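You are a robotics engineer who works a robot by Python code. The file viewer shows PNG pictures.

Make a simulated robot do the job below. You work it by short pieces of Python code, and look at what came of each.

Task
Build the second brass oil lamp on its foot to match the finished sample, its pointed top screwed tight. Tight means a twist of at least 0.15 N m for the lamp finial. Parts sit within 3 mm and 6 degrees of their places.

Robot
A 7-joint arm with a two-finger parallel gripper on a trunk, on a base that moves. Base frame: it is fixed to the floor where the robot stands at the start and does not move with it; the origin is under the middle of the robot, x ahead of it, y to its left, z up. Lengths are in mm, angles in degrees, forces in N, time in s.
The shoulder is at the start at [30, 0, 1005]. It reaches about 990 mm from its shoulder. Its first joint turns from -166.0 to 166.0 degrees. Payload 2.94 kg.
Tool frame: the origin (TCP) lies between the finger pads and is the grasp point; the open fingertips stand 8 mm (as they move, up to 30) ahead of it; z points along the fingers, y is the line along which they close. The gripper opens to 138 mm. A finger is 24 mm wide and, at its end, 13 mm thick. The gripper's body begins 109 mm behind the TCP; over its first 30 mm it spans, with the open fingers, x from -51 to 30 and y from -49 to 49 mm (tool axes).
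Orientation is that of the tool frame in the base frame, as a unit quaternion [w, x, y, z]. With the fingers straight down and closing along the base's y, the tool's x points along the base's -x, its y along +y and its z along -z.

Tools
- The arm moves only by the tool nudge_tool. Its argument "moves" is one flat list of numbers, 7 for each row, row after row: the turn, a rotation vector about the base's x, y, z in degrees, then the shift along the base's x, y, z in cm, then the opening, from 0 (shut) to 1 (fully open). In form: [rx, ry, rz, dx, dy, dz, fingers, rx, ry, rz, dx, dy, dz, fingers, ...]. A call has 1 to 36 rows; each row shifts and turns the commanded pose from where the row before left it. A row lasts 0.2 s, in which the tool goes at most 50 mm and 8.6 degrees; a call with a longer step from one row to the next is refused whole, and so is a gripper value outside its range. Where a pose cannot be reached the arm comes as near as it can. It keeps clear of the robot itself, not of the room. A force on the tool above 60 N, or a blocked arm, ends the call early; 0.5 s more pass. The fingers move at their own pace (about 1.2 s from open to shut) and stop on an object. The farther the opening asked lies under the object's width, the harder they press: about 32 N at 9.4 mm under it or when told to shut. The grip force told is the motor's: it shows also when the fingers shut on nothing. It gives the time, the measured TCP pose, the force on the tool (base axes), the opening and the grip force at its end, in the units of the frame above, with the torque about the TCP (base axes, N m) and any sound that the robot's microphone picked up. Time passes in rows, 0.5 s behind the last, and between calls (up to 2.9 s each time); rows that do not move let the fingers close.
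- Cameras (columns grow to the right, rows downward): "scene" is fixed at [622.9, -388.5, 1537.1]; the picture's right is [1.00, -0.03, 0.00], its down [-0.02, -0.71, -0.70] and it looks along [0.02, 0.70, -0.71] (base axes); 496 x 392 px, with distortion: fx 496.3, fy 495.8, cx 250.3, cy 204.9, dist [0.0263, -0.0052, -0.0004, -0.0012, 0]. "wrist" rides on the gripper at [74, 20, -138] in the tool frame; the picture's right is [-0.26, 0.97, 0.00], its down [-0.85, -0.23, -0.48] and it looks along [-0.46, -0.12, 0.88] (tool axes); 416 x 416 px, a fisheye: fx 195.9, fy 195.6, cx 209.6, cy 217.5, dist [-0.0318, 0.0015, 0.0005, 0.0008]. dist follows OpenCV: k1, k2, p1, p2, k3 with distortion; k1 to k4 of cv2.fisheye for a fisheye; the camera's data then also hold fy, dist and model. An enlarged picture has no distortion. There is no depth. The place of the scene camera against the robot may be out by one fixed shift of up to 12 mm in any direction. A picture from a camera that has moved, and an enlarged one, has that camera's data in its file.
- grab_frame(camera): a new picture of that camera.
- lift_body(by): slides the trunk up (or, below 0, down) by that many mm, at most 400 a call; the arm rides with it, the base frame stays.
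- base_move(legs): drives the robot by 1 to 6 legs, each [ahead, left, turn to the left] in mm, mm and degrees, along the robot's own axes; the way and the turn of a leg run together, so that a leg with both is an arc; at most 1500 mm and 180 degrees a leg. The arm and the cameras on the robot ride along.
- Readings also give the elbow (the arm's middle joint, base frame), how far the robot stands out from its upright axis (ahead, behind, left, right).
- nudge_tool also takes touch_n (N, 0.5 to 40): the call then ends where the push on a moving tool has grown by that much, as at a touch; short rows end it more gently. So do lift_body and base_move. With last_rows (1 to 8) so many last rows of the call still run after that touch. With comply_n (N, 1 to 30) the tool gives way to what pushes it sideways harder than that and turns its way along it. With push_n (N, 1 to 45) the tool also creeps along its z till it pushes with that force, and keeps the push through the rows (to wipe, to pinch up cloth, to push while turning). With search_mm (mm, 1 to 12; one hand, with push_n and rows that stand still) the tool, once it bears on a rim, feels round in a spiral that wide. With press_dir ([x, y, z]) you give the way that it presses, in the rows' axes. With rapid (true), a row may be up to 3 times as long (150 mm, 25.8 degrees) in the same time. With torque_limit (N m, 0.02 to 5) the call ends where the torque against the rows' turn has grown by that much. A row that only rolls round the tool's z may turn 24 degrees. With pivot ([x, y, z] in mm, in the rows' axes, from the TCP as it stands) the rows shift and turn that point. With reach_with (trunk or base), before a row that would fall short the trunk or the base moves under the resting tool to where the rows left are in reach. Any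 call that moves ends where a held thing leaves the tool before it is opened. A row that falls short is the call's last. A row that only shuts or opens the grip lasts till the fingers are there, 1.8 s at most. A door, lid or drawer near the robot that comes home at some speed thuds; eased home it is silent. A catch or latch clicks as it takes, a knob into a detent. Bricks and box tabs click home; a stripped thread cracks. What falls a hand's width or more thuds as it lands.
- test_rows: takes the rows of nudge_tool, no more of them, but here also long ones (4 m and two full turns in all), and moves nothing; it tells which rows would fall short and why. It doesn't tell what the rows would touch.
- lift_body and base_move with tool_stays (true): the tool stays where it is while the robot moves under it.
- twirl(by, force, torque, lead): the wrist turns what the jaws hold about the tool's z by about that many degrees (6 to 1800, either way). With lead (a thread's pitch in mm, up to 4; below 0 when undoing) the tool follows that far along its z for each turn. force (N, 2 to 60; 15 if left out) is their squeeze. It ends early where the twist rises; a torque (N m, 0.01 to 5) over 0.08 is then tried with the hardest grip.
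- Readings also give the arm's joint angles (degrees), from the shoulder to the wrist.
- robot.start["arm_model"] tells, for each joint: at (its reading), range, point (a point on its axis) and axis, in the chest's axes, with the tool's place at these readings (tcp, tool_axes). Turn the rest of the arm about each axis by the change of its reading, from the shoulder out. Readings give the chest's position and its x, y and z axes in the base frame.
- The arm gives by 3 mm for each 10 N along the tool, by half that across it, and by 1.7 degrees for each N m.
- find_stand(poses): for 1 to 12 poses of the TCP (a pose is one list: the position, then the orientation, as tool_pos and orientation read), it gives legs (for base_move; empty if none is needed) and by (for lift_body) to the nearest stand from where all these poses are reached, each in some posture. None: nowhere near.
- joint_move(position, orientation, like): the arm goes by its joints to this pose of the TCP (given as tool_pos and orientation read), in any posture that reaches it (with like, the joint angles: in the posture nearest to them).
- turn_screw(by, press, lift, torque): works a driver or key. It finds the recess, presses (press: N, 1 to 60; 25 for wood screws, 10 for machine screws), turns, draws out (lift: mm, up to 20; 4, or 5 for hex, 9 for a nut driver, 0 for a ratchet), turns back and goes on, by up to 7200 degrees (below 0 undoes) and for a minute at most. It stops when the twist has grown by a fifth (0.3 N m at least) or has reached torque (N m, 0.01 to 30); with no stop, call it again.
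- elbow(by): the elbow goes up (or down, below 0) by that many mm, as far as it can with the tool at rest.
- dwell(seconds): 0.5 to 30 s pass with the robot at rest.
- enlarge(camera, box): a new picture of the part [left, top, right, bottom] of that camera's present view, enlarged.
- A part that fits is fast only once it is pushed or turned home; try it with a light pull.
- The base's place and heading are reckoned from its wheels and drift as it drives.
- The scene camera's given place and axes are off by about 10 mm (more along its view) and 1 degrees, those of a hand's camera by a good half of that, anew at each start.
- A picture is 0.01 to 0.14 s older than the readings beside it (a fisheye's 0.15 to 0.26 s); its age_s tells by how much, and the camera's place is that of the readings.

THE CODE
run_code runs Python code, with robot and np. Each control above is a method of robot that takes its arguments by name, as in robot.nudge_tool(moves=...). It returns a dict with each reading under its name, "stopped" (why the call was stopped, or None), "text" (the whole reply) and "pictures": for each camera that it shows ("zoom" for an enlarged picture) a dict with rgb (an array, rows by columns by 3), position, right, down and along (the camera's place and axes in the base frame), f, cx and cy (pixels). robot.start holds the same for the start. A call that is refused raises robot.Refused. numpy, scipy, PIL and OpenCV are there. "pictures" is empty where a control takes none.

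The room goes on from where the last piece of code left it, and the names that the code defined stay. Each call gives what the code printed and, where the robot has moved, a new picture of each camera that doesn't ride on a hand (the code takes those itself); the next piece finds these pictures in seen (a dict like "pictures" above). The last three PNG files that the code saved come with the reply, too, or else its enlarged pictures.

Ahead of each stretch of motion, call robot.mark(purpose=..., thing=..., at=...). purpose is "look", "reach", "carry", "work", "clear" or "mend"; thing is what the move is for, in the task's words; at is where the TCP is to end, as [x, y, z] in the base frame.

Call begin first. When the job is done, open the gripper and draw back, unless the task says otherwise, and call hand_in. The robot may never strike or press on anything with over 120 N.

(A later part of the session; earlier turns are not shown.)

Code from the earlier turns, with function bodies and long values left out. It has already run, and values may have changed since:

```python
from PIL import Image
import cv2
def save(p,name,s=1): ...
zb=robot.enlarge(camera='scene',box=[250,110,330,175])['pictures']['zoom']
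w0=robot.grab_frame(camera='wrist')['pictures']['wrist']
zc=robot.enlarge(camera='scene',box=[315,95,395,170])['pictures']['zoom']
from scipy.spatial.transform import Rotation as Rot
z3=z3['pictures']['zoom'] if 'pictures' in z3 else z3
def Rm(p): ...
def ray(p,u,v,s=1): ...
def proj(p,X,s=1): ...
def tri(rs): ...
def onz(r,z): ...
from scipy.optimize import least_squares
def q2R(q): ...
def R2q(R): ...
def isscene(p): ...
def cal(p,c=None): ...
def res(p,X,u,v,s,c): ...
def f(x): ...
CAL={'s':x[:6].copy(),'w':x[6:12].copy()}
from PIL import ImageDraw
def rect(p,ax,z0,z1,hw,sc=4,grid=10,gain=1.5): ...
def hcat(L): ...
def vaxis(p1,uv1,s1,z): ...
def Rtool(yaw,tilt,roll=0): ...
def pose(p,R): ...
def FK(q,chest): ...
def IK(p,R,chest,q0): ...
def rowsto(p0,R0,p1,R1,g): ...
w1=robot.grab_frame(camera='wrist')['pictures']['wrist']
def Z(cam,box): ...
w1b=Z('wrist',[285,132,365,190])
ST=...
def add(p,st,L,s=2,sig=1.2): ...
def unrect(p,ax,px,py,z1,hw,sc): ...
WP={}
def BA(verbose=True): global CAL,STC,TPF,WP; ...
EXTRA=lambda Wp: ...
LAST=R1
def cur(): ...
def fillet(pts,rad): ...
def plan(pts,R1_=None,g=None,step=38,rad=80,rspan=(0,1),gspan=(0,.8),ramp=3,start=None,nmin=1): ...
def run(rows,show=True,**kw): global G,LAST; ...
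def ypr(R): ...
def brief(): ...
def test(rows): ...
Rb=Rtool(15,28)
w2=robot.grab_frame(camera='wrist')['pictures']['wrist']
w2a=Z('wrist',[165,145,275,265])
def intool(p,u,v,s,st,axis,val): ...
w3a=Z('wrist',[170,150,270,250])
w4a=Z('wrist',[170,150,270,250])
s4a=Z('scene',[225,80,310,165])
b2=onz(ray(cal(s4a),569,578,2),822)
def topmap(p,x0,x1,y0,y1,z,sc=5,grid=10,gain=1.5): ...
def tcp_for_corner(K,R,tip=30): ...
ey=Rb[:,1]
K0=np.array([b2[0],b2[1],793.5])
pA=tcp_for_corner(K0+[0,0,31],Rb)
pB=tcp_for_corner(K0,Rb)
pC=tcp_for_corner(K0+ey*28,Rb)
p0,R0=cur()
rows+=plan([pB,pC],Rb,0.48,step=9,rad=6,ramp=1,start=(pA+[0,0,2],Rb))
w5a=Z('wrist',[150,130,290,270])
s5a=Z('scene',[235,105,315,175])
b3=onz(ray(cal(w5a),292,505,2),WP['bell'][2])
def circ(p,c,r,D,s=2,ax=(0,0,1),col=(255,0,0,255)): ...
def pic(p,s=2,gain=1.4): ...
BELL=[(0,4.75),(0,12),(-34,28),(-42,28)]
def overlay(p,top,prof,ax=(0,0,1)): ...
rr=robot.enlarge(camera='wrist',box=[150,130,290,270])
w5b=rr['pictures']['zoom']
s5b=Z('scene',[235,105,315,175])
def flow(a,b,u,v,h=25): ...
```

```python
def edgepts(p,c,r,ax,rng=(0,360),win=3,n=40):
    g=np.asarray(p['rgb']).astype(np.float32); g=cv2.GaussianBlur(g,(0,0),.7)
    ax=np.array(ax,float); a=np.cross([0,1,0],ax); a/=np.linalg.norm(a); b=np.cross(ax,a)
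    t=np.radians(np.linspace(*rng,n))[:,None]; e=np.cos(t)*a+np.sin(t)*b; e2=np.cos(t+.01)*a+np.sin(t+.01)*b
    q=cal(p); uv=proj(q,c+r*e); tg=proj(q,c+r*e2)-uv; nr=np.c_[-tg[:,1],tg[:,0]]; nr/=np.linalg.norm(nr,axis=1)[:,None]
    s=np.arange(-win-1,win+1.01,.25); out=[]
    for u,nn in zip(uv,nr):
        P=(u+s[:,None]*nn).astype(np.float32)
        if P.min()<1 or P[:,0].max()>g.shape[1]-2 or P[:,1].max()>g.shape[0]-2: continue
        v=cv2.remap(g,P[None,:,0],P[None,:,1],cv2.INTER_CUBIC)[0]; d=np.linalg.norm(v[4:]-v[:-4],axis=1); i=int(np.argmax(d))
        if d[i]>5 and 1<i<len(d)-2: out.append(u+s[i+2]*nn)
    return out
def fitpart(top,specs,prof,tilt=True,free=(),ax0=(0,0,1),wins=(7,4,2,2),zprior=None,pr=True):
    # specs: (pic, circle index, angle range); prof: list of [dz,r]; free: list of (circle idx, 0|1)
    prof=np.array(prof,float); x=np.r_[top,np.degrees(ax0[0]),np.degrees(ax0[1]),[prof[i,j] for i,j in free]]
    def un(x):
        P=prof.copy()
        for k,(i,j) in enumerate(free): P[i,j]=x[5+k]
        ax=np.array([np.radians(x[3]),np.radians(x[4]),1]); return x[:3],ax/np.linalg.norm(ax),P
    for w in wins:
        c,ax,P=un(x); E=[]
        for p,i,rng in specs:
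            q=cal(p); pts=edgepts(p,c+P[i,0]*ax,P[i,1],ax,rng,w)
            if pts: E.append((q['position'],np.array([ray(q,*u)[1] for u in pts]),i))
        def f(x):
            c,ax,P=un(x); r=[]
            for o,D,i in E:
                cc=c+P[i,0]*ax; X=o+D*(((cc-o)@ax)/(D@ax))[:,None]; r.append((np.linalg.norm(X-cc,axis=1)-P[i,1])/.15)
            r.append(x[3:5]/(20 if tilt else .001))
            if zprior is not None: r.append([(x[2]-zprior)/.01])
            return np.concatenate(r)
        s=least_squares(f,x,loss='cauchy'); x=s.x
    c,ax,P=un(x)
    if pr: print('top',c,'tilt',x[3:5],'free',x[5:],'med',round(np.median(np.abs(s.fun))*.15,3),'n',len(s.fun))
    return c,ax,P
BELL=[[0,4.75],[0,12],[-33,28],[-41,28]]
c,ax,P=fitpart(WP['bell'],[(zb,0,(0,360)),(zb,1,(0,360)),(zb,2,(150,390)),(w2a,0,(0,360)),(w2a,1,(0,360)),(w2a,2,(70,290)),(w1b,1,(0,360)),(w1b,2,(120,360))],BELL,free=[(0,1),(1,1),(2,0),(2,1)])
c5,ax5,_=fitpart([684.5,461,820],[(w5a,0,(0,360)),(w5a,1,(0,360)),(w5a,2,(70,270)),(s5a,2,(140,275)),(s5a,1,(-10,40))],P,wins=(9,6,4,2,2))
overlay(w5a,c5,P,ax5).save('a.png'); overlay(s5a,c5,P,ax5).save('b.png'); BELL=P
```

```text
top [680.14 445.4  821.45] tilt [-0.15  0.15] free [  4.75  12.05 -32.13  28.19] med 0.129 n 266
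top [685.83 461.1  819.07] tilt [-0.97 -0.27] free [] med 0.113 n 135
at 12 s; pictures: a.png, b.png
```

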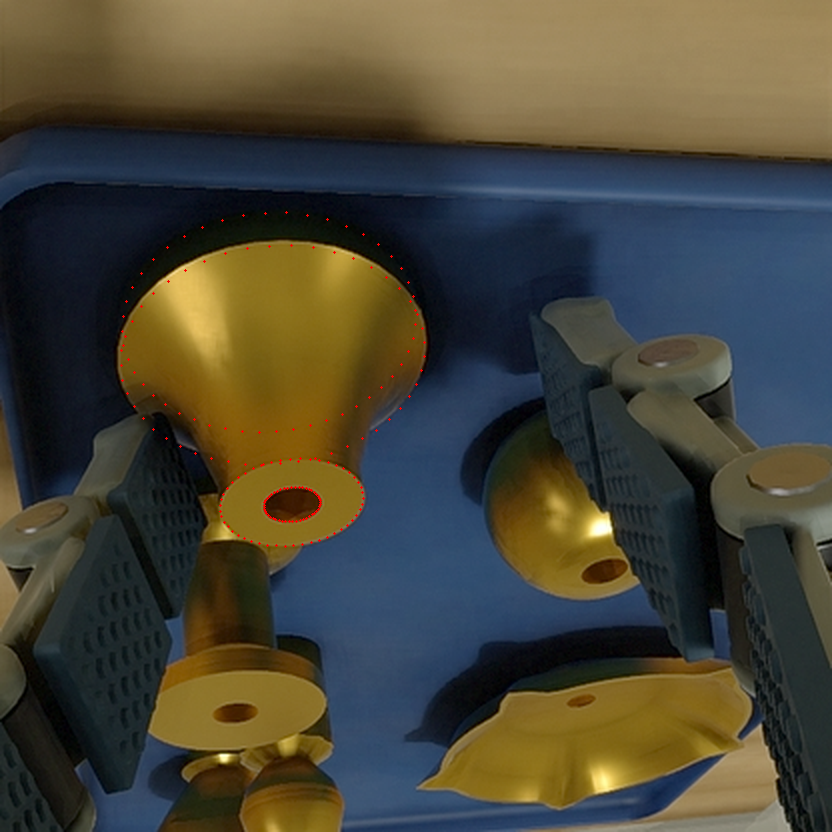

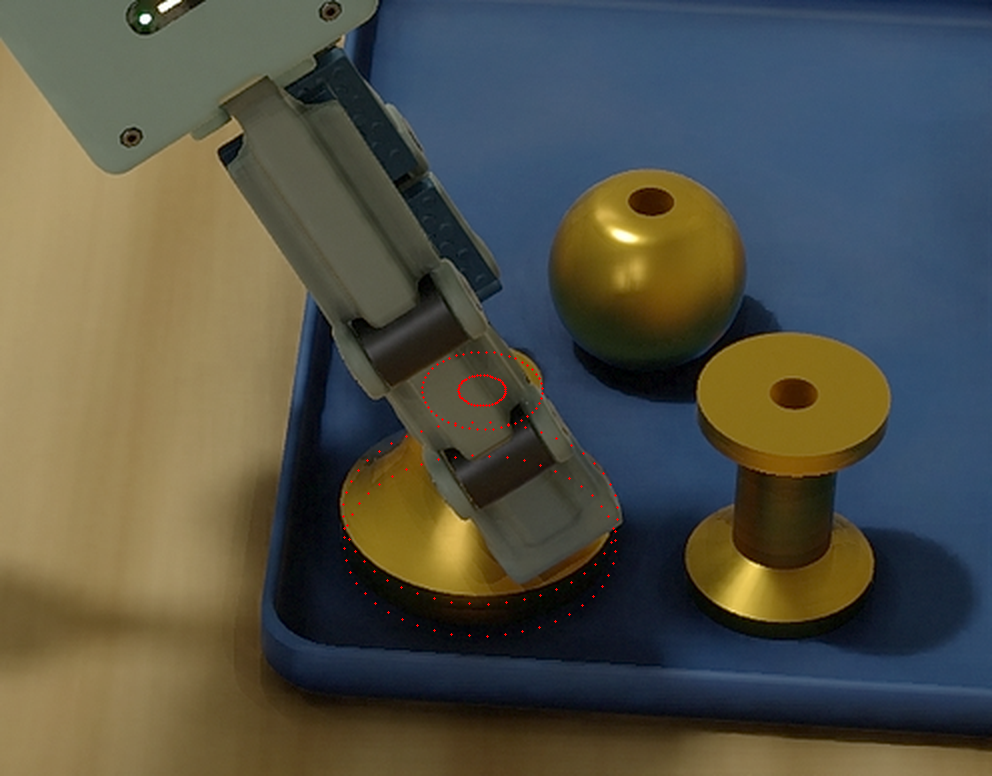

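```python
s5c=Z('scene',[255,130,295,168]); w5c=Z('wrist',[165,160,230,230])
def fitman(top,M,prof,tilt=True):
    def f(x):
        ax=np.array([np.radians(x[3]),np.radians(x[4]),1]); ax/=np.linalg.norm(ax); r=[]
        for p,i,pts in M:
            cc=x[:3]+prof[i][0]*ax
            for u in pts:
                o,d=ray(cal(p),*u,2); X=o+d*((cc-o)@ax)/(d@ax); r.append(np.linalg.norm(X-cc)-prof[i][1])
        return np.r_[r,x[3:5]/(50 if tilt else .001)]
    s=least_squares(f,np.r_[top,0,0]); print(s.x,s.fun); ax=np.array([np.radians(s.x[3]),np.radians(s.x[4]),1]); return s.x[:3],ax/np.linalg.norm(ax)
Mw=[(w5a,2,[(119,360),(135,305),(180,266),(280,240),(370,262),(415,305),(426,345)]),(w5a,1,[(219,510),(292,459),(365,497),(292,547)])]
Ms=[(s5a,2,[(341,505),(360,553),(410,587),(470,596),(365,455)]),(s5a,1,[(543,378),(530,358)])]
cw,aw=fitman([684,461,820],Mw,BELL); cs,as_=fitman([684,461,820],Ms,BELL,False); c5,ax5=fitman([684,461,820],Mw+Ms,BELL)
overlay(w5c,c5,BELL,ax5).save('a.png'); overlay(s5c,c5,BELL,ax5).save('b.png')
```

```text
[683.03 460.91 821.17  -0.94  -0.03] [-0.39  0.2   0.19  0.11 -0.13 -0.17 -0.08 -0.05 -0.09  0.12  0.05 -0.02
 -0.  ]
[685.56 455.1  826.04  -0.     0.  ] [-0.12  0.17  0.52 -0.57 -0.22 -0.08  0.18 -0.    0.  ]
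[684.83 461.62 820.13  -0.94   0.69] [ 0.22  1.19  1.29  1.01  0.4   0.08  0.02  0.75  0.4  -0.36 -0.17 -0.59
 -0.74 -0.19 -0.8   0.24  1.33  1.64 -0.02  0.01]
at 12 s; pictures: a.png, b.png
```

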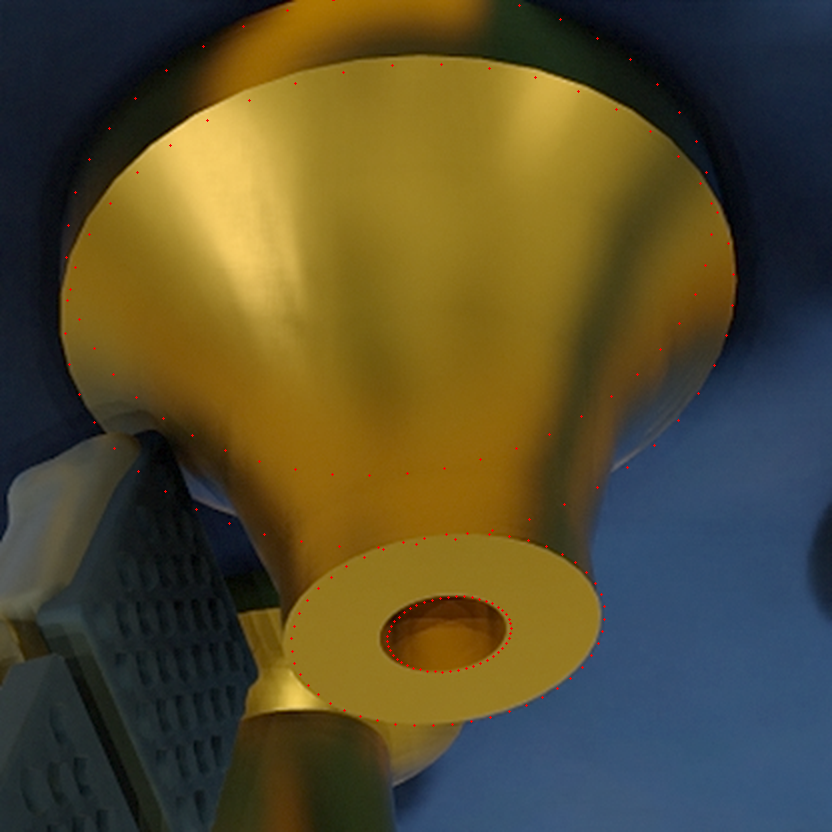

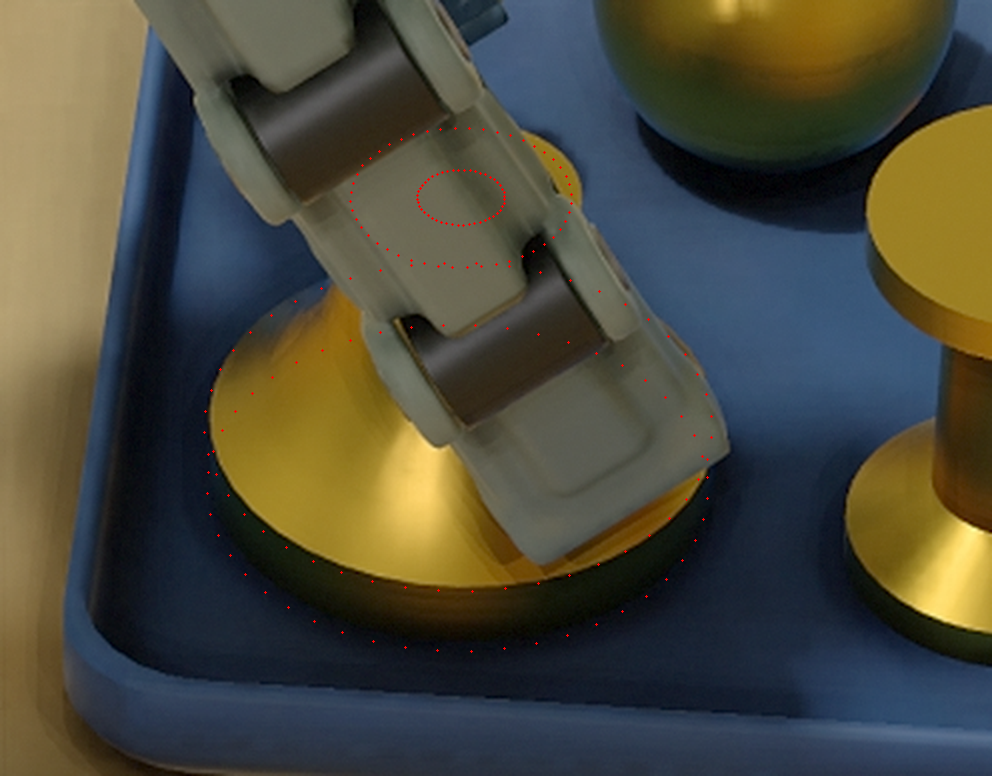

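```python
for st,p in ((0,w0),(1,w1),(2,w2),(3,w3a),(4,w4a),(5,w5a)):
    tp,tR=ST[st]; print(st,tR.T@(p['position']-tp),Rot.from_matrix(tR.T@Rm(p)).as_euler('xyz',degrees=True))
print(LAST['orientation'],LAST['tool_pos'],LAST['chest position'])
print(FK(np.array(LAST['joint angles']),np.array(LAST['chest position']))[0])
# finger corner from the scene
print(intool(s5a,521,584,2,5,1,-46),intool(s5a,622,522,2,5,1,-46),intool(s5a,501,290,2,5,1,33.3))
print(intool(w5a,531,316,2,5,0,12),intool(w5a,160,414,2,5,0,12))
```

```text
0 [  72.46   18.25 -138.45] [-28.42   0.11 105.05]
1 [  72.32   20.09 -138.1 ] [-28.34  -0.07 105.28]
2 [  73.07   19.81 -137.54] [-28.37   0.08 105.26]
3 [  73.83   19.54 -138.45] [-28.4    0.12 105.06]
4 [  74.47   19.38 -137.87] [-28.43   0.01 105.32]
5 [  74.17   19.86 -139.06] [-28.29   0.03 105.08]
[0.24, -0.126, 0.962, 0.028] [677.8, 471.3, 825.8] [181.3, 215.2, 1004.5]
[676.73 469.33 825.38]
[ 11.14 -46.    26.91] [-12.39 -46.    26.85] [-12.25  33.3   28.81]
[12.   35.52 31.17] [ 12.   -34.37  32.68]
at 12 s; pictures: none, as the robot has not moved
```

```python
ex=np.array([np.cos(np.radians(15)),np.sin(np.radians(15)),0])
K=np.array([685.3,461,0])-2.5*ex
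pA=tcp_for_corner(K+[0,0,794],Rb,28.5); pB=tcp_for_corner(K+[0,0,780],Rb,28.5)
robot.mark(purpose='reach',thing='bell-shaped stem piece, by its rim',at=[float(v) for v in pB+[0,0,2]])
rows=plan([pA,pB],Rb,0.455,step=3.5,rad=3,ramp=1,gspan=(.2,.45))
rows+=[[0,0,0,0,0,.17,.455]]
print(len(rows),pA,pB)
run(rows,touch_n=4,last_rows=1)
w6=Z('wrist',[150,130,290,270]); s6=Z('scene',[245,120,305,175]); save(w6,'a.png',2); save(s6,'b.png',2)
```

```text
10 [680.2  459.63 824.8 ] [680.2  459.63 810.8 ]
clock: 15.2 | tool_pos: [681.0, 463.0, 815.7] | orientation: [0.241, -0.126, 0.962, 0.033] | ft_force: [0.5, 0.0, -0.4] | torque: [0.0, -0.01, -0.01] | width: 62.7 | finger_force: 0.2 | joint angles: [-36.5, 23.5, -5.7, 121.1, -33.9, 10.1, 49.2] | joints allow a turn about the tool's z of: [220.0, -250.0] | a touch in row 9; it went on from row 10 | chest position: [181.5, 215.2, 1004.5] | yaw,tilt,roll [14.96 28.15  0.16]
at 15 s; pictures: scene, a.png, b.png
```

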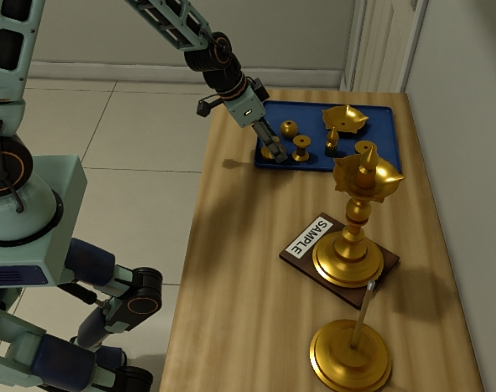

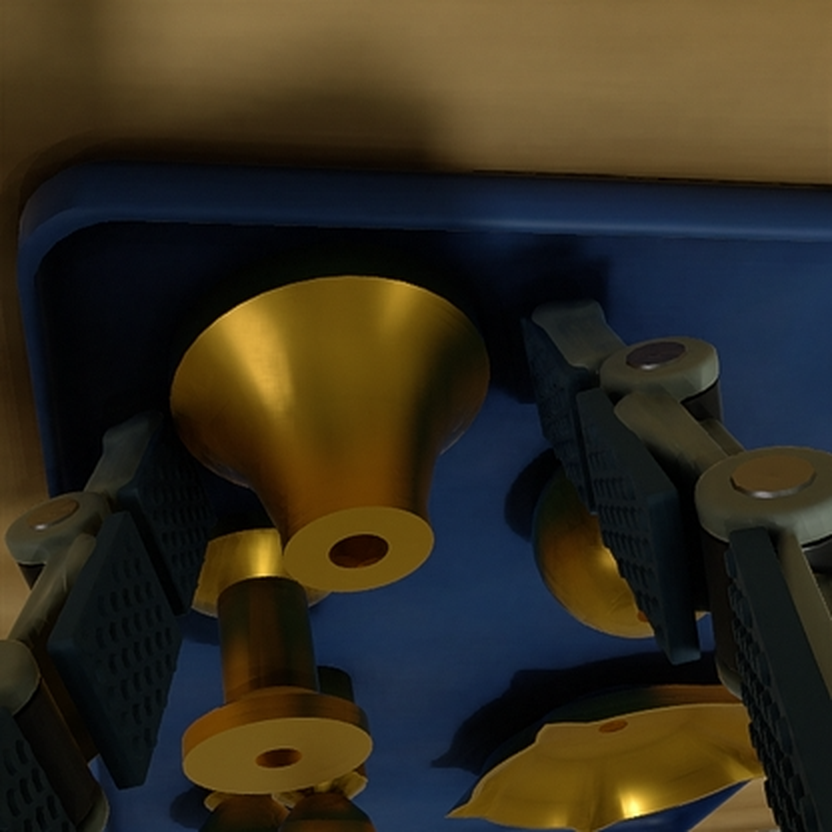

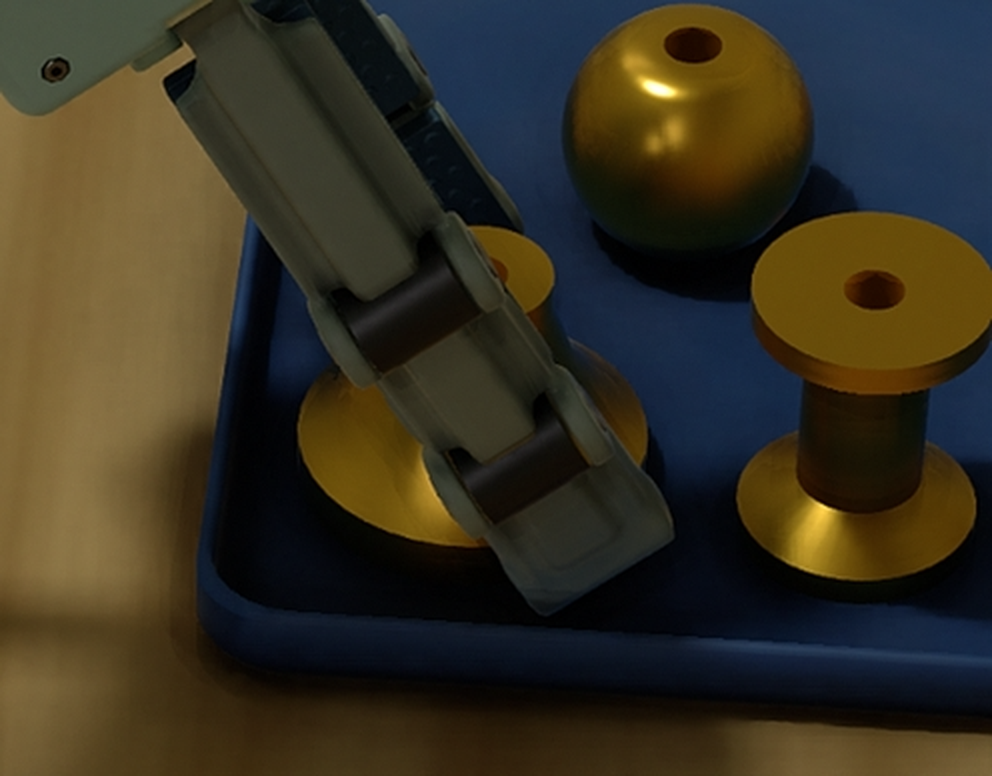

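```python
d=-2.2*ey-1.0*ex+[0,0,-.5]
run([[0,0,0,*(d/10),0.44],[0,0,0,0,0,0,0.0]])
ST[6]=cur()
w6=Z('wrist',[160,150,260,250]); s6=Z('scene',[245,120,305,175]); save(w6,'a.png',2); save(s6,'b.png',2)
```

```text
clock: 16.4 | tool_pos: [679.2, 458.7, 815.7] | orientation: [0.241, -0.126, 0.962, 0.034] | ft_force: [-0.1, 0.3, 0.0] | torque: [-0.03, -0.02, -0.04] | width: 55.0 | finger_force: 31.1 | joint angles: [-35.7, 23.2, -5.4, 121.8, -33.8, 9.4, 48.6] | joints allow a turn about the tool's z of: [220.0, -250.0] | chest position: [181.5, 215.2, 1004.5] | yaw,tilt,roll [14.99 28.16  0.27]
at 16 s; pictures: scene, a.png, b.png
```

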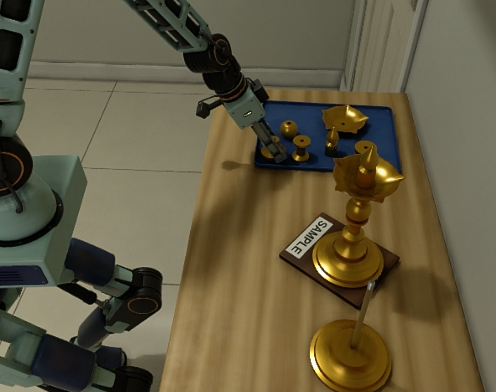

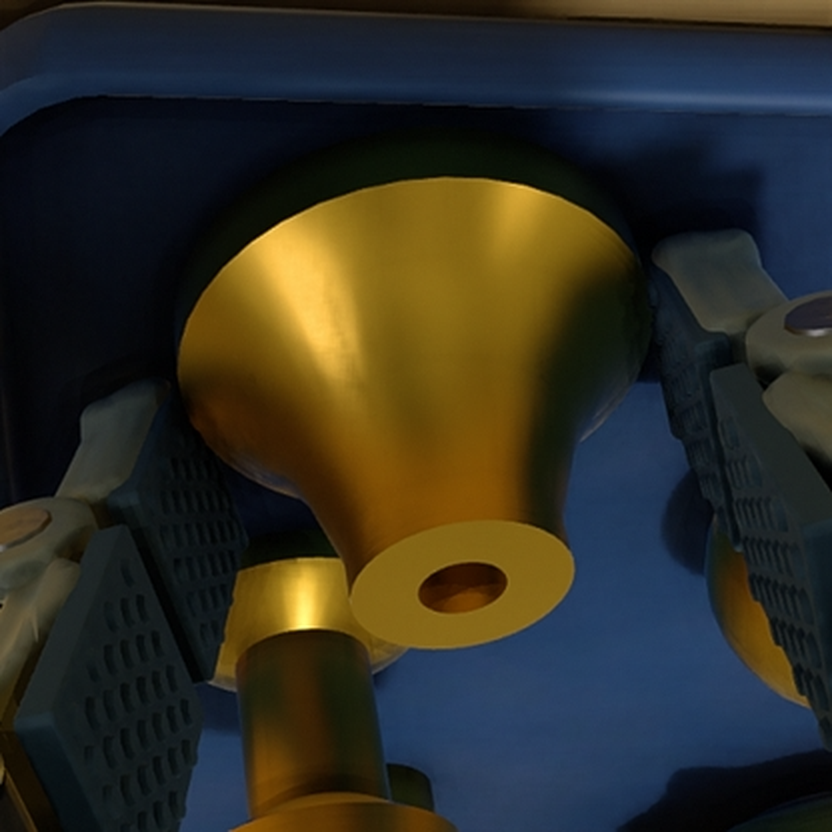

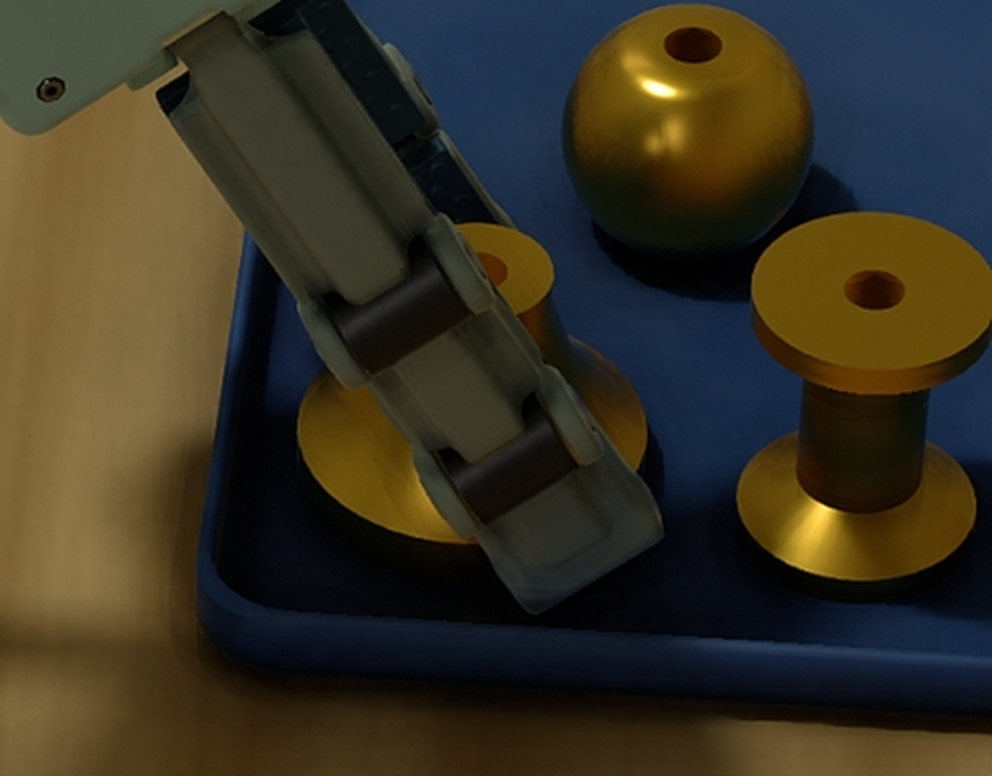

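```python
robot.mark(purpose='carry',thing='bell-shaped stem piece onto the rod',at=[778,-32,843])
tp,tR=cur()
run(plan([tp+[0,0,50]],step=16,ramp=2))
ST[7]=cur()
w7=Z('wrist',[160,150,260,250]); s7=Z('scene',[235,95,315,165]); save(w7,'a.png',2); save(s7,'b.png',2)
print([flow(w6,w7,*uv) for uv in [(463,588),(440,180),(340,330)]])
```

```text
clock: 18.0 | tool_pos: [678.6, 458.4, 867.1] | orientation: [0.24, -0.126, 0.962, 0.034] | ft_force: [-0.4, 0.2, -3.9] | torque: [0.0, 0.01, -0.03] | width: 55.0 | finger_force: 31.6 | joint angles: [-28.5, 17.0, 2.9, 120.0, -27.7, 17.6, 40.8] | joints allow a turn about the tool's z of: [210.0, -250.0] | chest position: [181.6, 215.3, 1004.5] | yaw,tilt,roll [14.99 28.05  0.28]
[array([-3.27,  1.87]), array([456.07, -43.78]), array([-19.63, -46.16])]
at 18 s; pictures: scene, a.png, b.png
```

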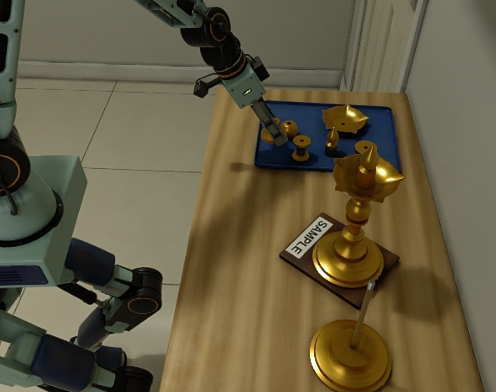

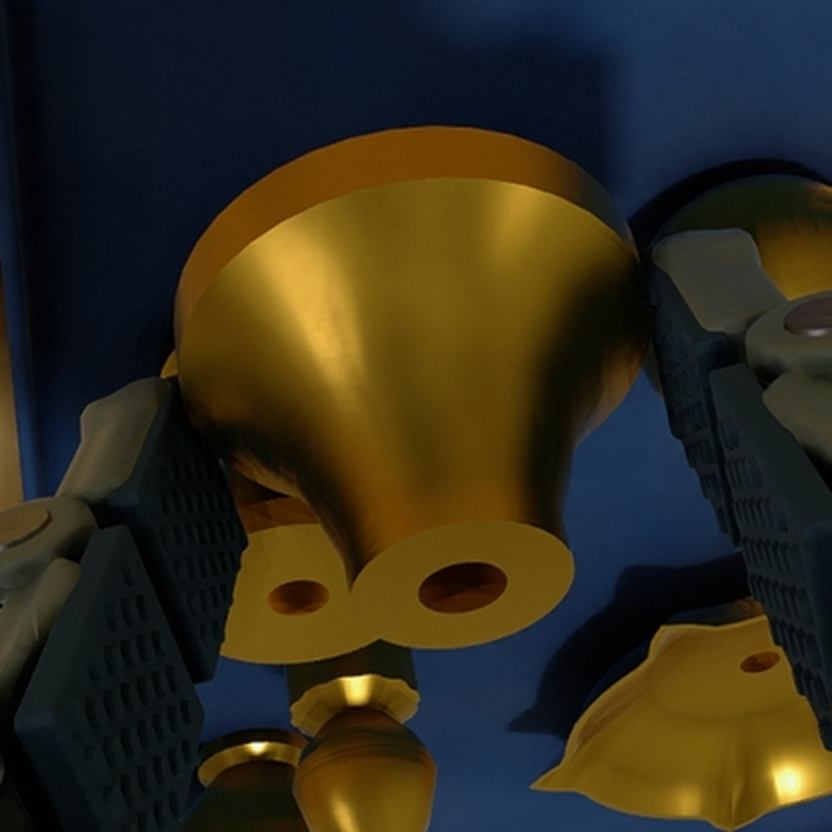

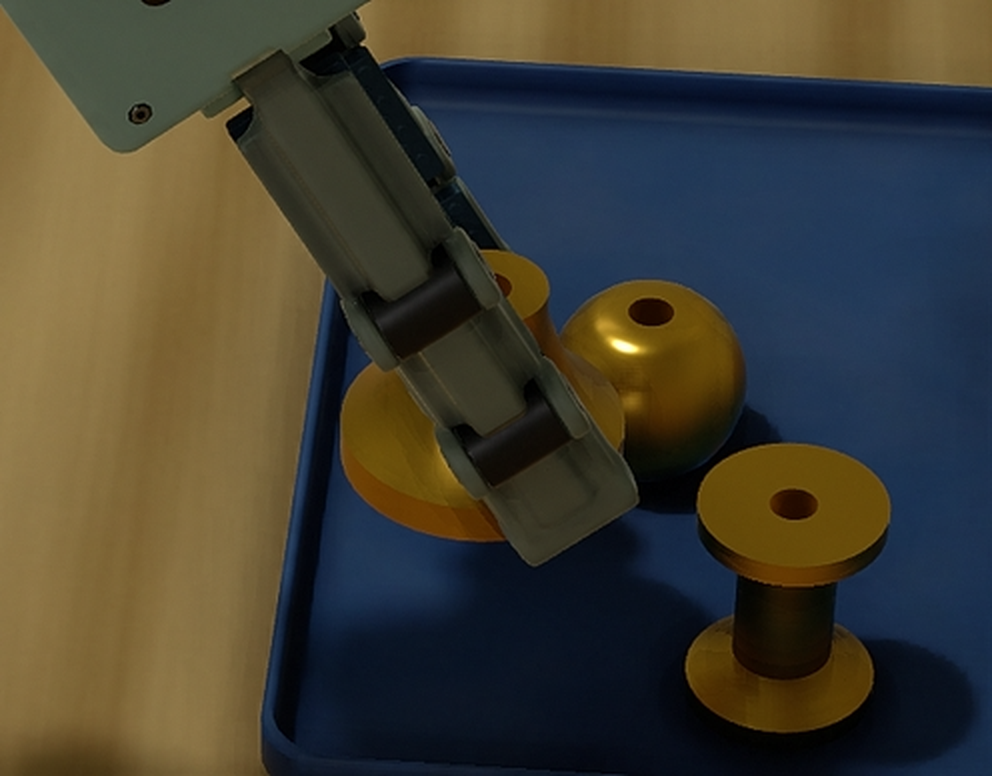

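```python
CAMT=np.array([73.6,19.7,-138.2])
def est(p=None):
    tp,tR=cur()
    if p is None: return tp,tR
    return (tp+np.array(p['position'])-tR@CAMT)/2,tR
SA=np.array([804.8,149.1])
def handpts(w,held=None):
    h=w/2; P=[]
    for sy in(1,-1):
        for x in(-13,13): P+=[[x,sy*(h+14),30],[x,sy*(h+22),0],[x,sy*(h+30),-35],[x,sy*h,30],[x,sy*55,-105]]
        for x in(-51,30): P+=[[x,sy*49,-109],[x,sy*49,-180]]
    P+=[[74+a,20+b,-138+c] for a in(-22,22) for b in(-22,22) for c in(-30,10)]
    return np.array(P+([] if held is None else list(held)),float)
def clear(rows,held=None,start=None):
    p,R=start or cur(); m=1e9; zmin=1e9
    for r in rows:
        for k in range(3):
            p=p+np.array(r[3:6])*10/3; R=Rot.from_rotvec(np.array(r[:3])/3,degrees=True).as_matrix()@R
            X=p+handpts(max(r[6]*138,50),held)@R.T; d=np.linalg.norm(X[:,:2]-SA,axis=1); z=X[:,2]; zmin=min(zmin,z.min())
            for rr,za,zb_ in((66,770,822),(28,822,985),(58,985,1006),(14,1006,1063)):
                m=min(m,np.hypot(np.maximum(d-rr,0),np.maximum(np.maximum(za-z,z-zb_),0)).min())
    print('clearance to sample',round(m,1),'lowest',round(zmin,1))
def ring(c,r,tR): t=np.linspace(0,2*np.pi,12)[:,None]; return (np.array(c)+r*np.c_[np.cos(t),np.sin(t),0*t])@tR
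tp,tR=est(w7)
off=np.array([6.3,1.7,-34.3]); off_t=tR.T@off
rb=WP['rodbase']; o,d=ray(cal(z3),302,38); t=np.dot(rb[:2]-o[:2],d[:2])/np.dot(d[:2],d[:2]); RT=o+t*d; print('rod tip',RT)
Rr=Rtool(-24,28)
hov=RT+[0,0,36]-Rr@off_t
rows=plan([[625,135,1085],hov],Rr,0,rad=300,start=(tp,tR))
test(rows); clear(rows,ring(off,28,tR))
run(rows); print(hov)
ST[8]=cur()
w8=robot.grab_frame(camera='wrist')['pictures']['wrist']; save(w8,'w.png',2)
```

```text
rod tip [781.07 -33.38 987.37]
19 every row is in reach
clearance to sample 37.3 lowest 834.4
clock: 22.4 | tool_pos: [774.0, -29.8, 1056.4] | orientation: [0.238, 0.202, 0.949, -0.052] | ft_force: [-0.9, -0.2, -4.8] | torque: [-0.01, 0.02, 0.0] | width: 55.0 | finger_force: 31.4 | joint angles: [6.8, 17.8, -21.7, 85.7, 9.5, 49.7, -6.1] | joints allow a turn about the tool's z of: [210.0, -180.0] | chest position: [182.1, 215.9, 1003.9] | yaw,tilt,roll [-24.07  28.19  -0.15]
[ 775.2   -30.6  1057.67]
at 22 s; pictures: scene, w.png
```

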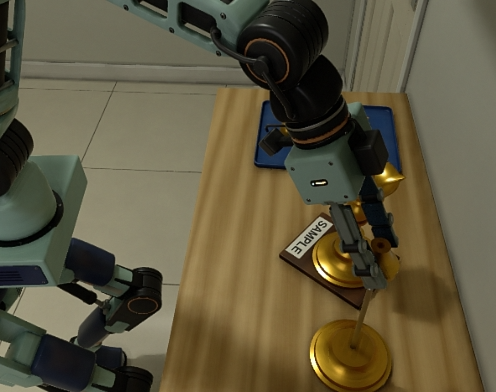

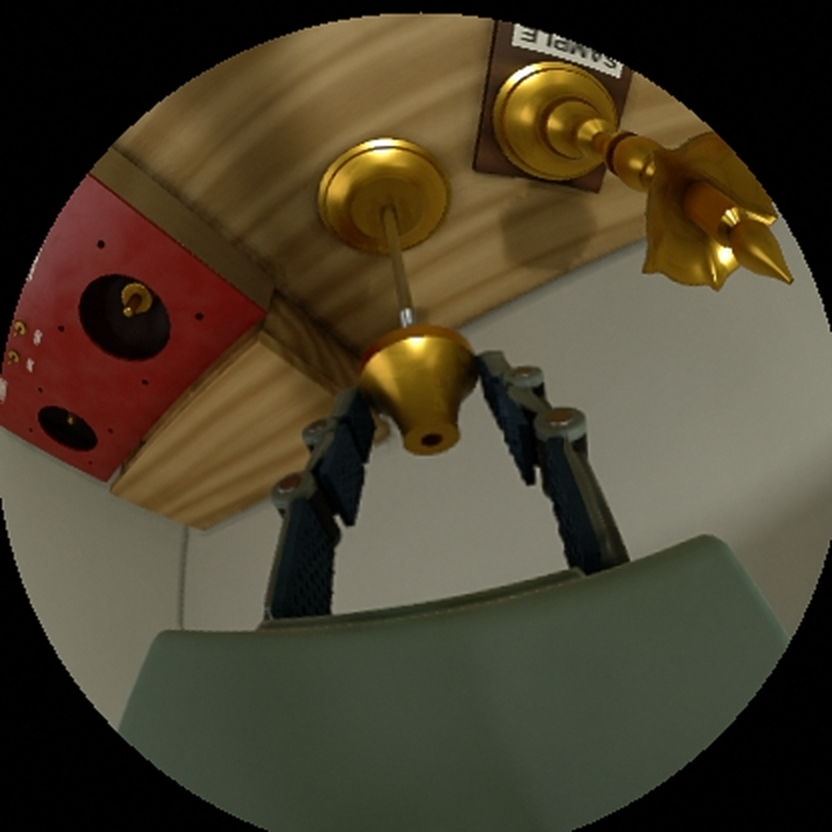

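```python
w8a=Z('wrist',[168,145,253,235]); w8b=Z('wrist',[152,62,232,170]); s8=Z('scene',[340,225,425,305])
overlay(w8a,RT,[(0,4),(-13,4),(36,28),(44,28),(76,12)]).save('a.png'); overlay(w8b,RT,[(0,4),(-13,4),(-90,4),(-179,4),(-179,32)]).save('b.png'); overlay(s8,RT,[(0,4),(-13,4),(36,28),(44,28),(76,12)]).save('c.png')
```

```text
at 22 s; pictures: a.png, b.png, c.png
```

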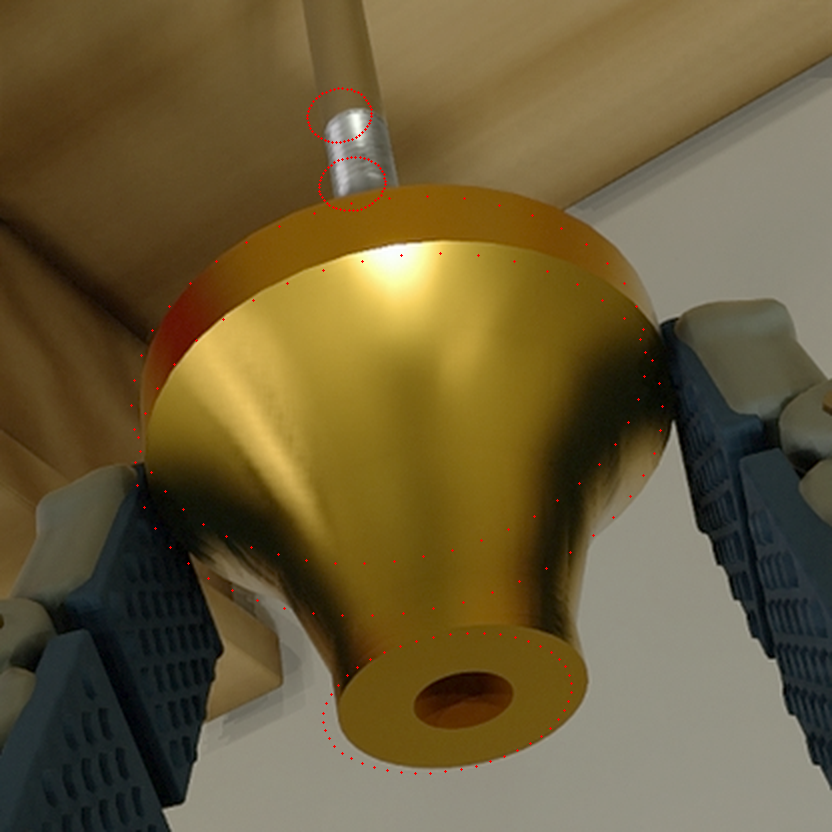

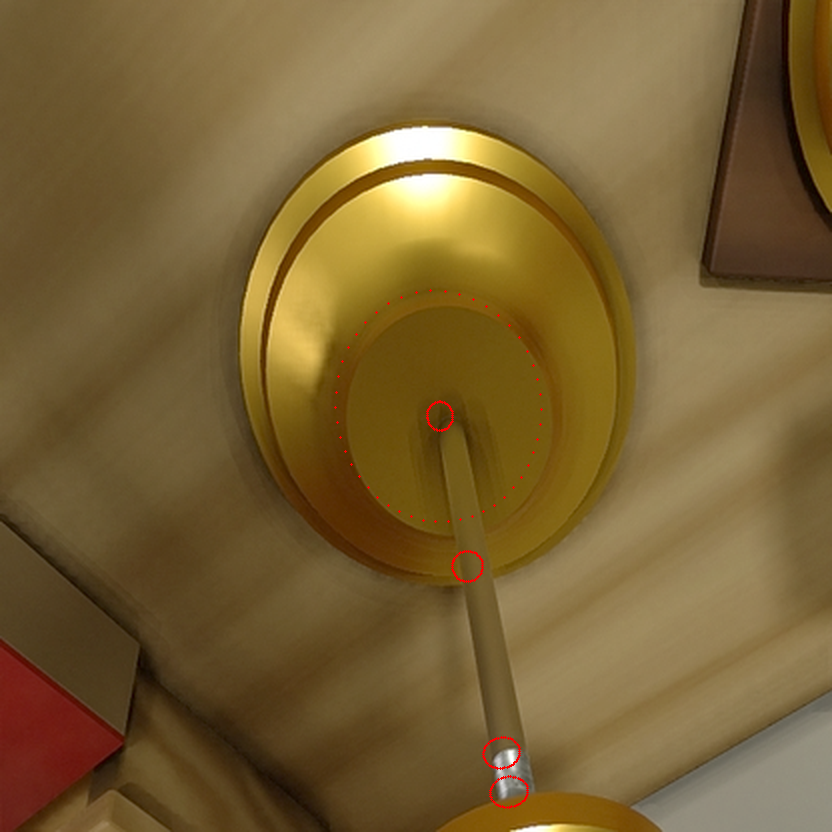

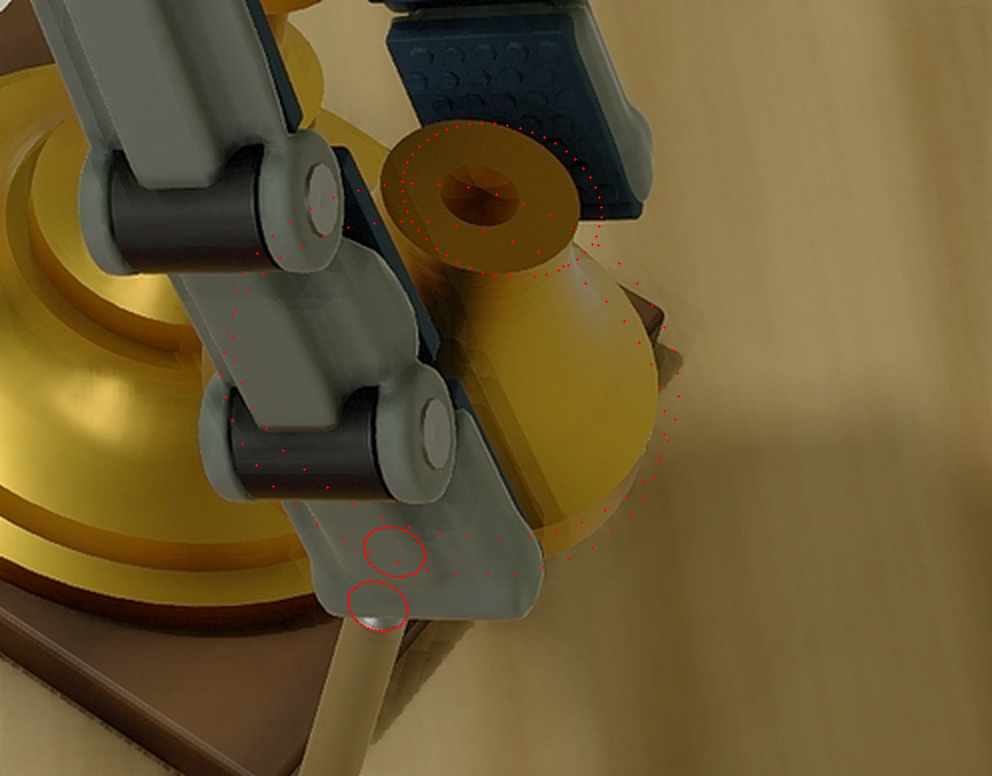

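```python
def rodplane(p,xy,z0,z1,win=3.5,rr=4.0,n=30,show=False):
    # trace both edges of the vertical rod, return camera centre and normal of the plane through its axis
    q=cal(p); g=cv2.GaussianBlur(np.asarray(p['rgb']).astype(np.float32),(0,0),.6); o=q['position']
    d=np.array([xy[0]-o[0],xy[1]-o[1],0]); d/=np.linalg.norm(d); e=np.array([d[1],-d[0],0]); out=[]
    s=np.arange(-rr-win-1,rr+win+1.01,.1)
    for z in np.linspace(z0,z1,n):
        acc=0;ok=True
        for dz in(-1,0,1):
            P=proj(q,np.array([xy[0],xy[1],z+dz])+s[:,None]*e).astype(np.float32)
            if P.min()<1 or P[:,0].max()>g.shape[1]-2 or P[:,1].max()>g.shape[0]-2: ok=False;break
            acc=acc+cv2.remap(g,P[None,:,0],P[None,:,1],cv2.INTER_CUBIC)[0]
        if not ok: continue
        gr=np.linalg.norm(acc[6:]-acc[:-6],axis=1); ss=s[3:-3]; best=None
        for k in range(int(2*rr*10)-4,int(2*rr*10)+5):
            sc=np.sqrt(gr[:-k]*gr[k:]); i=int(np.argmax(sc))
            if best is None or sc[i]>best[0]: best=(sc[i],(ss[i]+ss[i+k])/2,k/10)
        out.append((z,best[1],best[2],best[0]))
    out=np.array(out); zz=out[:,0]-985
    f=least_squares(lambda a:(a[0]+a[1]*zz-out[:,1])/.1,[np.median(out[:,1]),0],loss='cauchy').x
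    if show: print(out.T)
    A=np.array([xy[0],xy[1],985])+f[0]*e; B=A+np.array([0,0,-100])-100*f[1]*e
    nn=np.cross(A-o,B-o); nn/=np.linalg.norm(nn); nn*=np.sign(nn@e)
    print('rod lateral at 985: %.2f slope %.3f deg, width %.2f, scatter %.2f'%(f[0],np.degrees(f[1]),np.median(out[:,2]),np.median(np.abs(f[0]+f[1]*zz-out[:,1]))))
    return o,nn
PS=rodplane(z3,RT,815,970); PW=rodplane(w8b,RT,830,970); PW2=rodplane(w8a,RT,945,972)
def inter(P1,P2,z):
    A=np.array([P1[1][:2],P2[1][:2]]); b=np.array([P1[1]@P1[0]-P1[1][2]*z,P2[1]@P2[0]-P2[1][2]*z]); return np.r_[np.linalg.solve(A,b),z]
print(inter(PS,PW,985),inter(PS,PW,810))
top=tri([ray(cal(w8a),464,700,2),ray(cal(s8),480,196,2)]); print(top)
cw,aw,_=fitpart(top[0],[(w8a,0,(0,360)),(w8a,1,(0,360)),(w8a,2,(100,260))],BELL)
cs,as_,_=fitpart(top[0],[(s8,0,(0,360)),(s8,1,(0,360)),(s8,2,(-70,10))],BELL)
BELL[3]=[-40.1,BELL[2][1]]
for nm,c,a,P in(('wrist',cw,aw,PW),('scene',cs,as_,PS)):
    print(nm,'top off',(c-P[0])@P[1],'bottom off',(c-40*a-P[0])@P[1],P[1])
overlay(w8a,cw,BELL,aw).save('a.png'); overlay(s8,cs,BELL,as_).save('b.png')
```

```text
rod lateral at 985: 0.02 slope -0.142 deg, width 8.10, scatter 0.07
rod lateral at 985: -1.39 slope 0.320 deg, width 7.80, scatter 0.03
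rod lateral at 985: -1.50 slope 0.250 deg, width 7.80, scatter 0.02
[781.65 -32.11 985.  ] [782.43 -31.44 810.  ]
(array([ 779.61,  -31.65, 1063.27]), [1.2, 1.2])
top [ 780.82  -31.46 1063.66] tilt [-0.04  0.51] free [] med 0.041 n 111
top [ 778.22  -33.22 1064.09] tilt [0.21 0.38] free [] med 0.016 n 101
wrist top off -0.58086246699204 bottom off -0.065452792521764 [-0.51 -0.86 -0.01]
scene top off -2.48762023706511 bottom off -2.611208160442395 [ 0.91 -0.41  0.  ]
at 22 s; pictures: a.png, b.png
```

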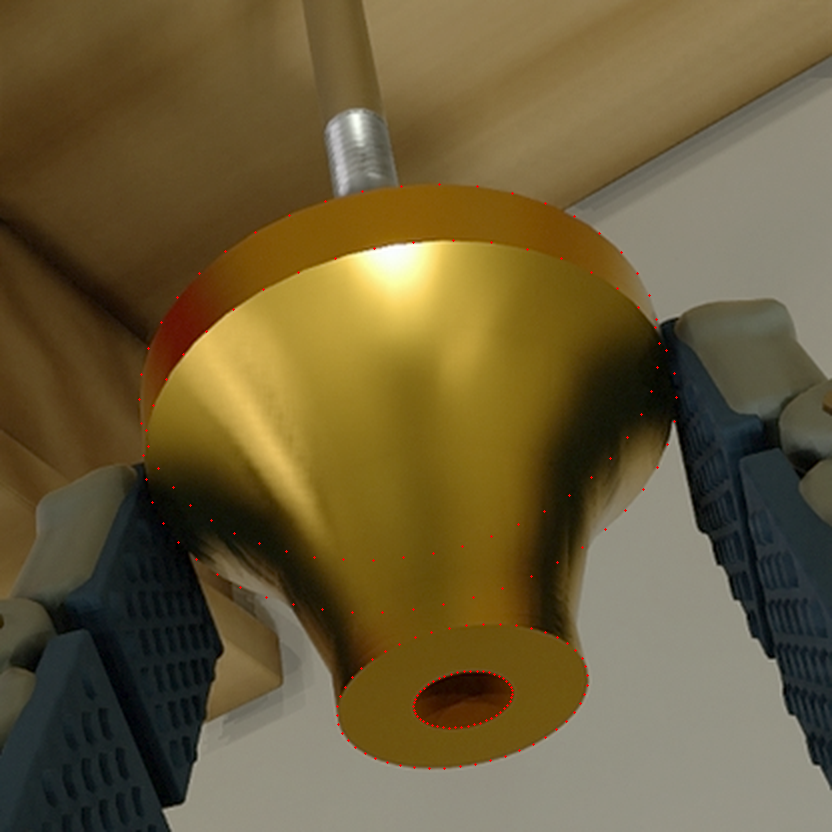

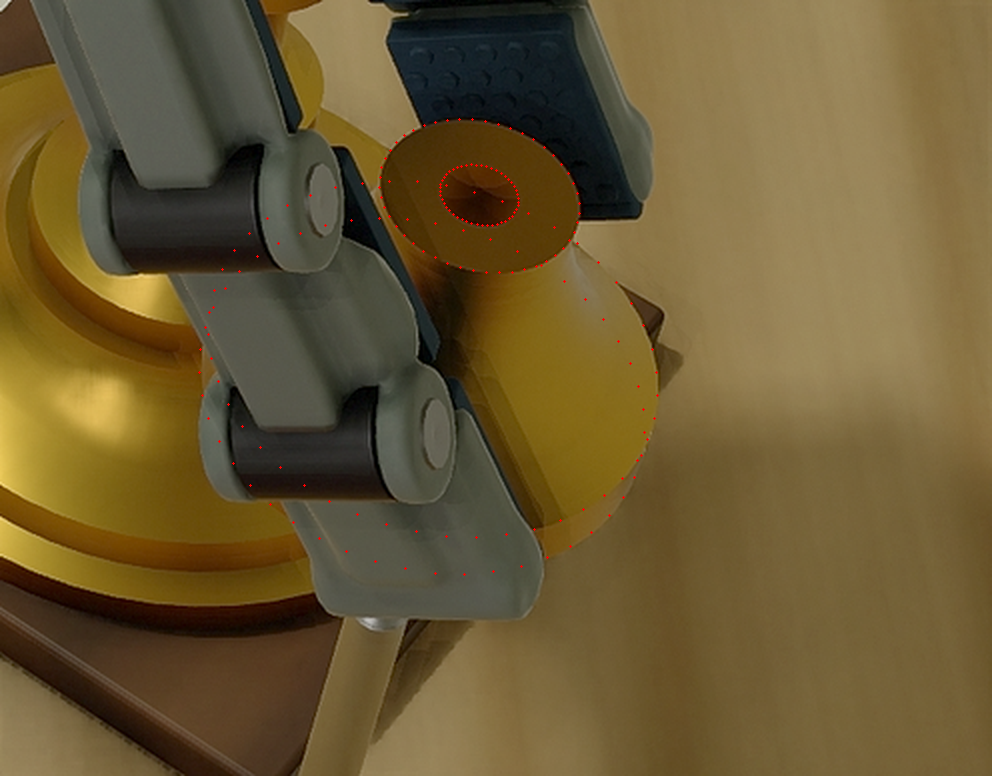

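```python
def corr(PW,PS,ow,os_):
    return np.r_[np.linalg.solve(np.array([PW[1][:2],PS[1][:2]]),[-ow,-os_]),0]
dl=corr(PW,PS,-0.1,-2.6); print(dl)
ROD=inter(PS,PW,986.5)
tp,tR=cur()
run(plan([tp+dl+[0,0,-15],tp+dl+[0,0,-32]],step=12,ramp=2,rad=10))
ST[9]=cur()
def align(top,prof,h,wspec,sspec,wbox=[168,140,258,235],sbox=[335,235,425,320],zr=(830,950),tilt=True):
    global wA,wB,sA
    wA=Z('wrist',wbox); wB=Z('wrist',[152,70,232,185]); sA=Z('scene',sbox)
    PW=rodplane(wB,ROD,*zr)
    cw,aw,_=fitpart(top,[(wA,i,r) for i,r in wspec],prof,wins=(12,8,4,2,2),tilt=tilt)
    cs,as_,_=fitpart(top+[-.5,-1,0],[(sA,i,r) for i,r in sspec],prof,wins=(12,8,4,2,2),tilt=tilt)
    o=[]
    for nm,c,a,P in(('wrist',cw,aw,PW),('scene',cs,as_,PS)):
        o.append((c-h*a-P[0])@P[1]); print(nm,'top off %.2f bottom off %.2f'%((c-P[0])@P[1],o[-1]))
    overlay(wA,cw,prof,aw).save('a.png'); overlay(sA,cs,prof,as_).save('b.png')
    dl=corr(PW,PS,*o); print('correction',dl); return dl,cw,cs
dl,cw,cs=align(np.array([782,-32.5,1031.5]),BELL,40,[(0,(0,360)),(1,(0,360)),(2,(100,260))],[(0,(0,360)),(1,(0,360)),(2,(-70,10))])
```

```text
[ 2.21 -1.42  0.  ]
clock: 23.8 | tool_pos: [776.9, -30.9, 1024.6] | orientation: [0.238, 0.202, 0.949, -0.052] | ft_force: [-0.2, 0.7, -3.6] | torque: [0.0, -0.01, -0.04] | width: 55.0 | finger_force: 31.4 | joint angles: [7.2, 19.1, -21.1, 89.3, 10.4, 44.8, -6.9] | joints allow a turn about the tool's z of: [210.0, -180.0] | chest position: [182.1, 215.9, 1003.9] | yaw,tilt,roll [-24.07  28.19  -0.15]
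rod lateral at 985: -1.50 slope 0.028 deg, width 7.90, scatter 0.02
top [ 783.92  -31.92 1029.76] tilt [-0.    0.47] free [] med 0.045 n 111
top [ 780.9   -34.65 1030.93] tilt [0.18 0.35] free [] med 0.012 n 110
wrist top off 0.17 bottom off 0.47
scene top off 0.46 bottom off 0.35
correction [-0.11  0.61  0.  ]
at 24 s; pictures: scene, a.png, b.png
```

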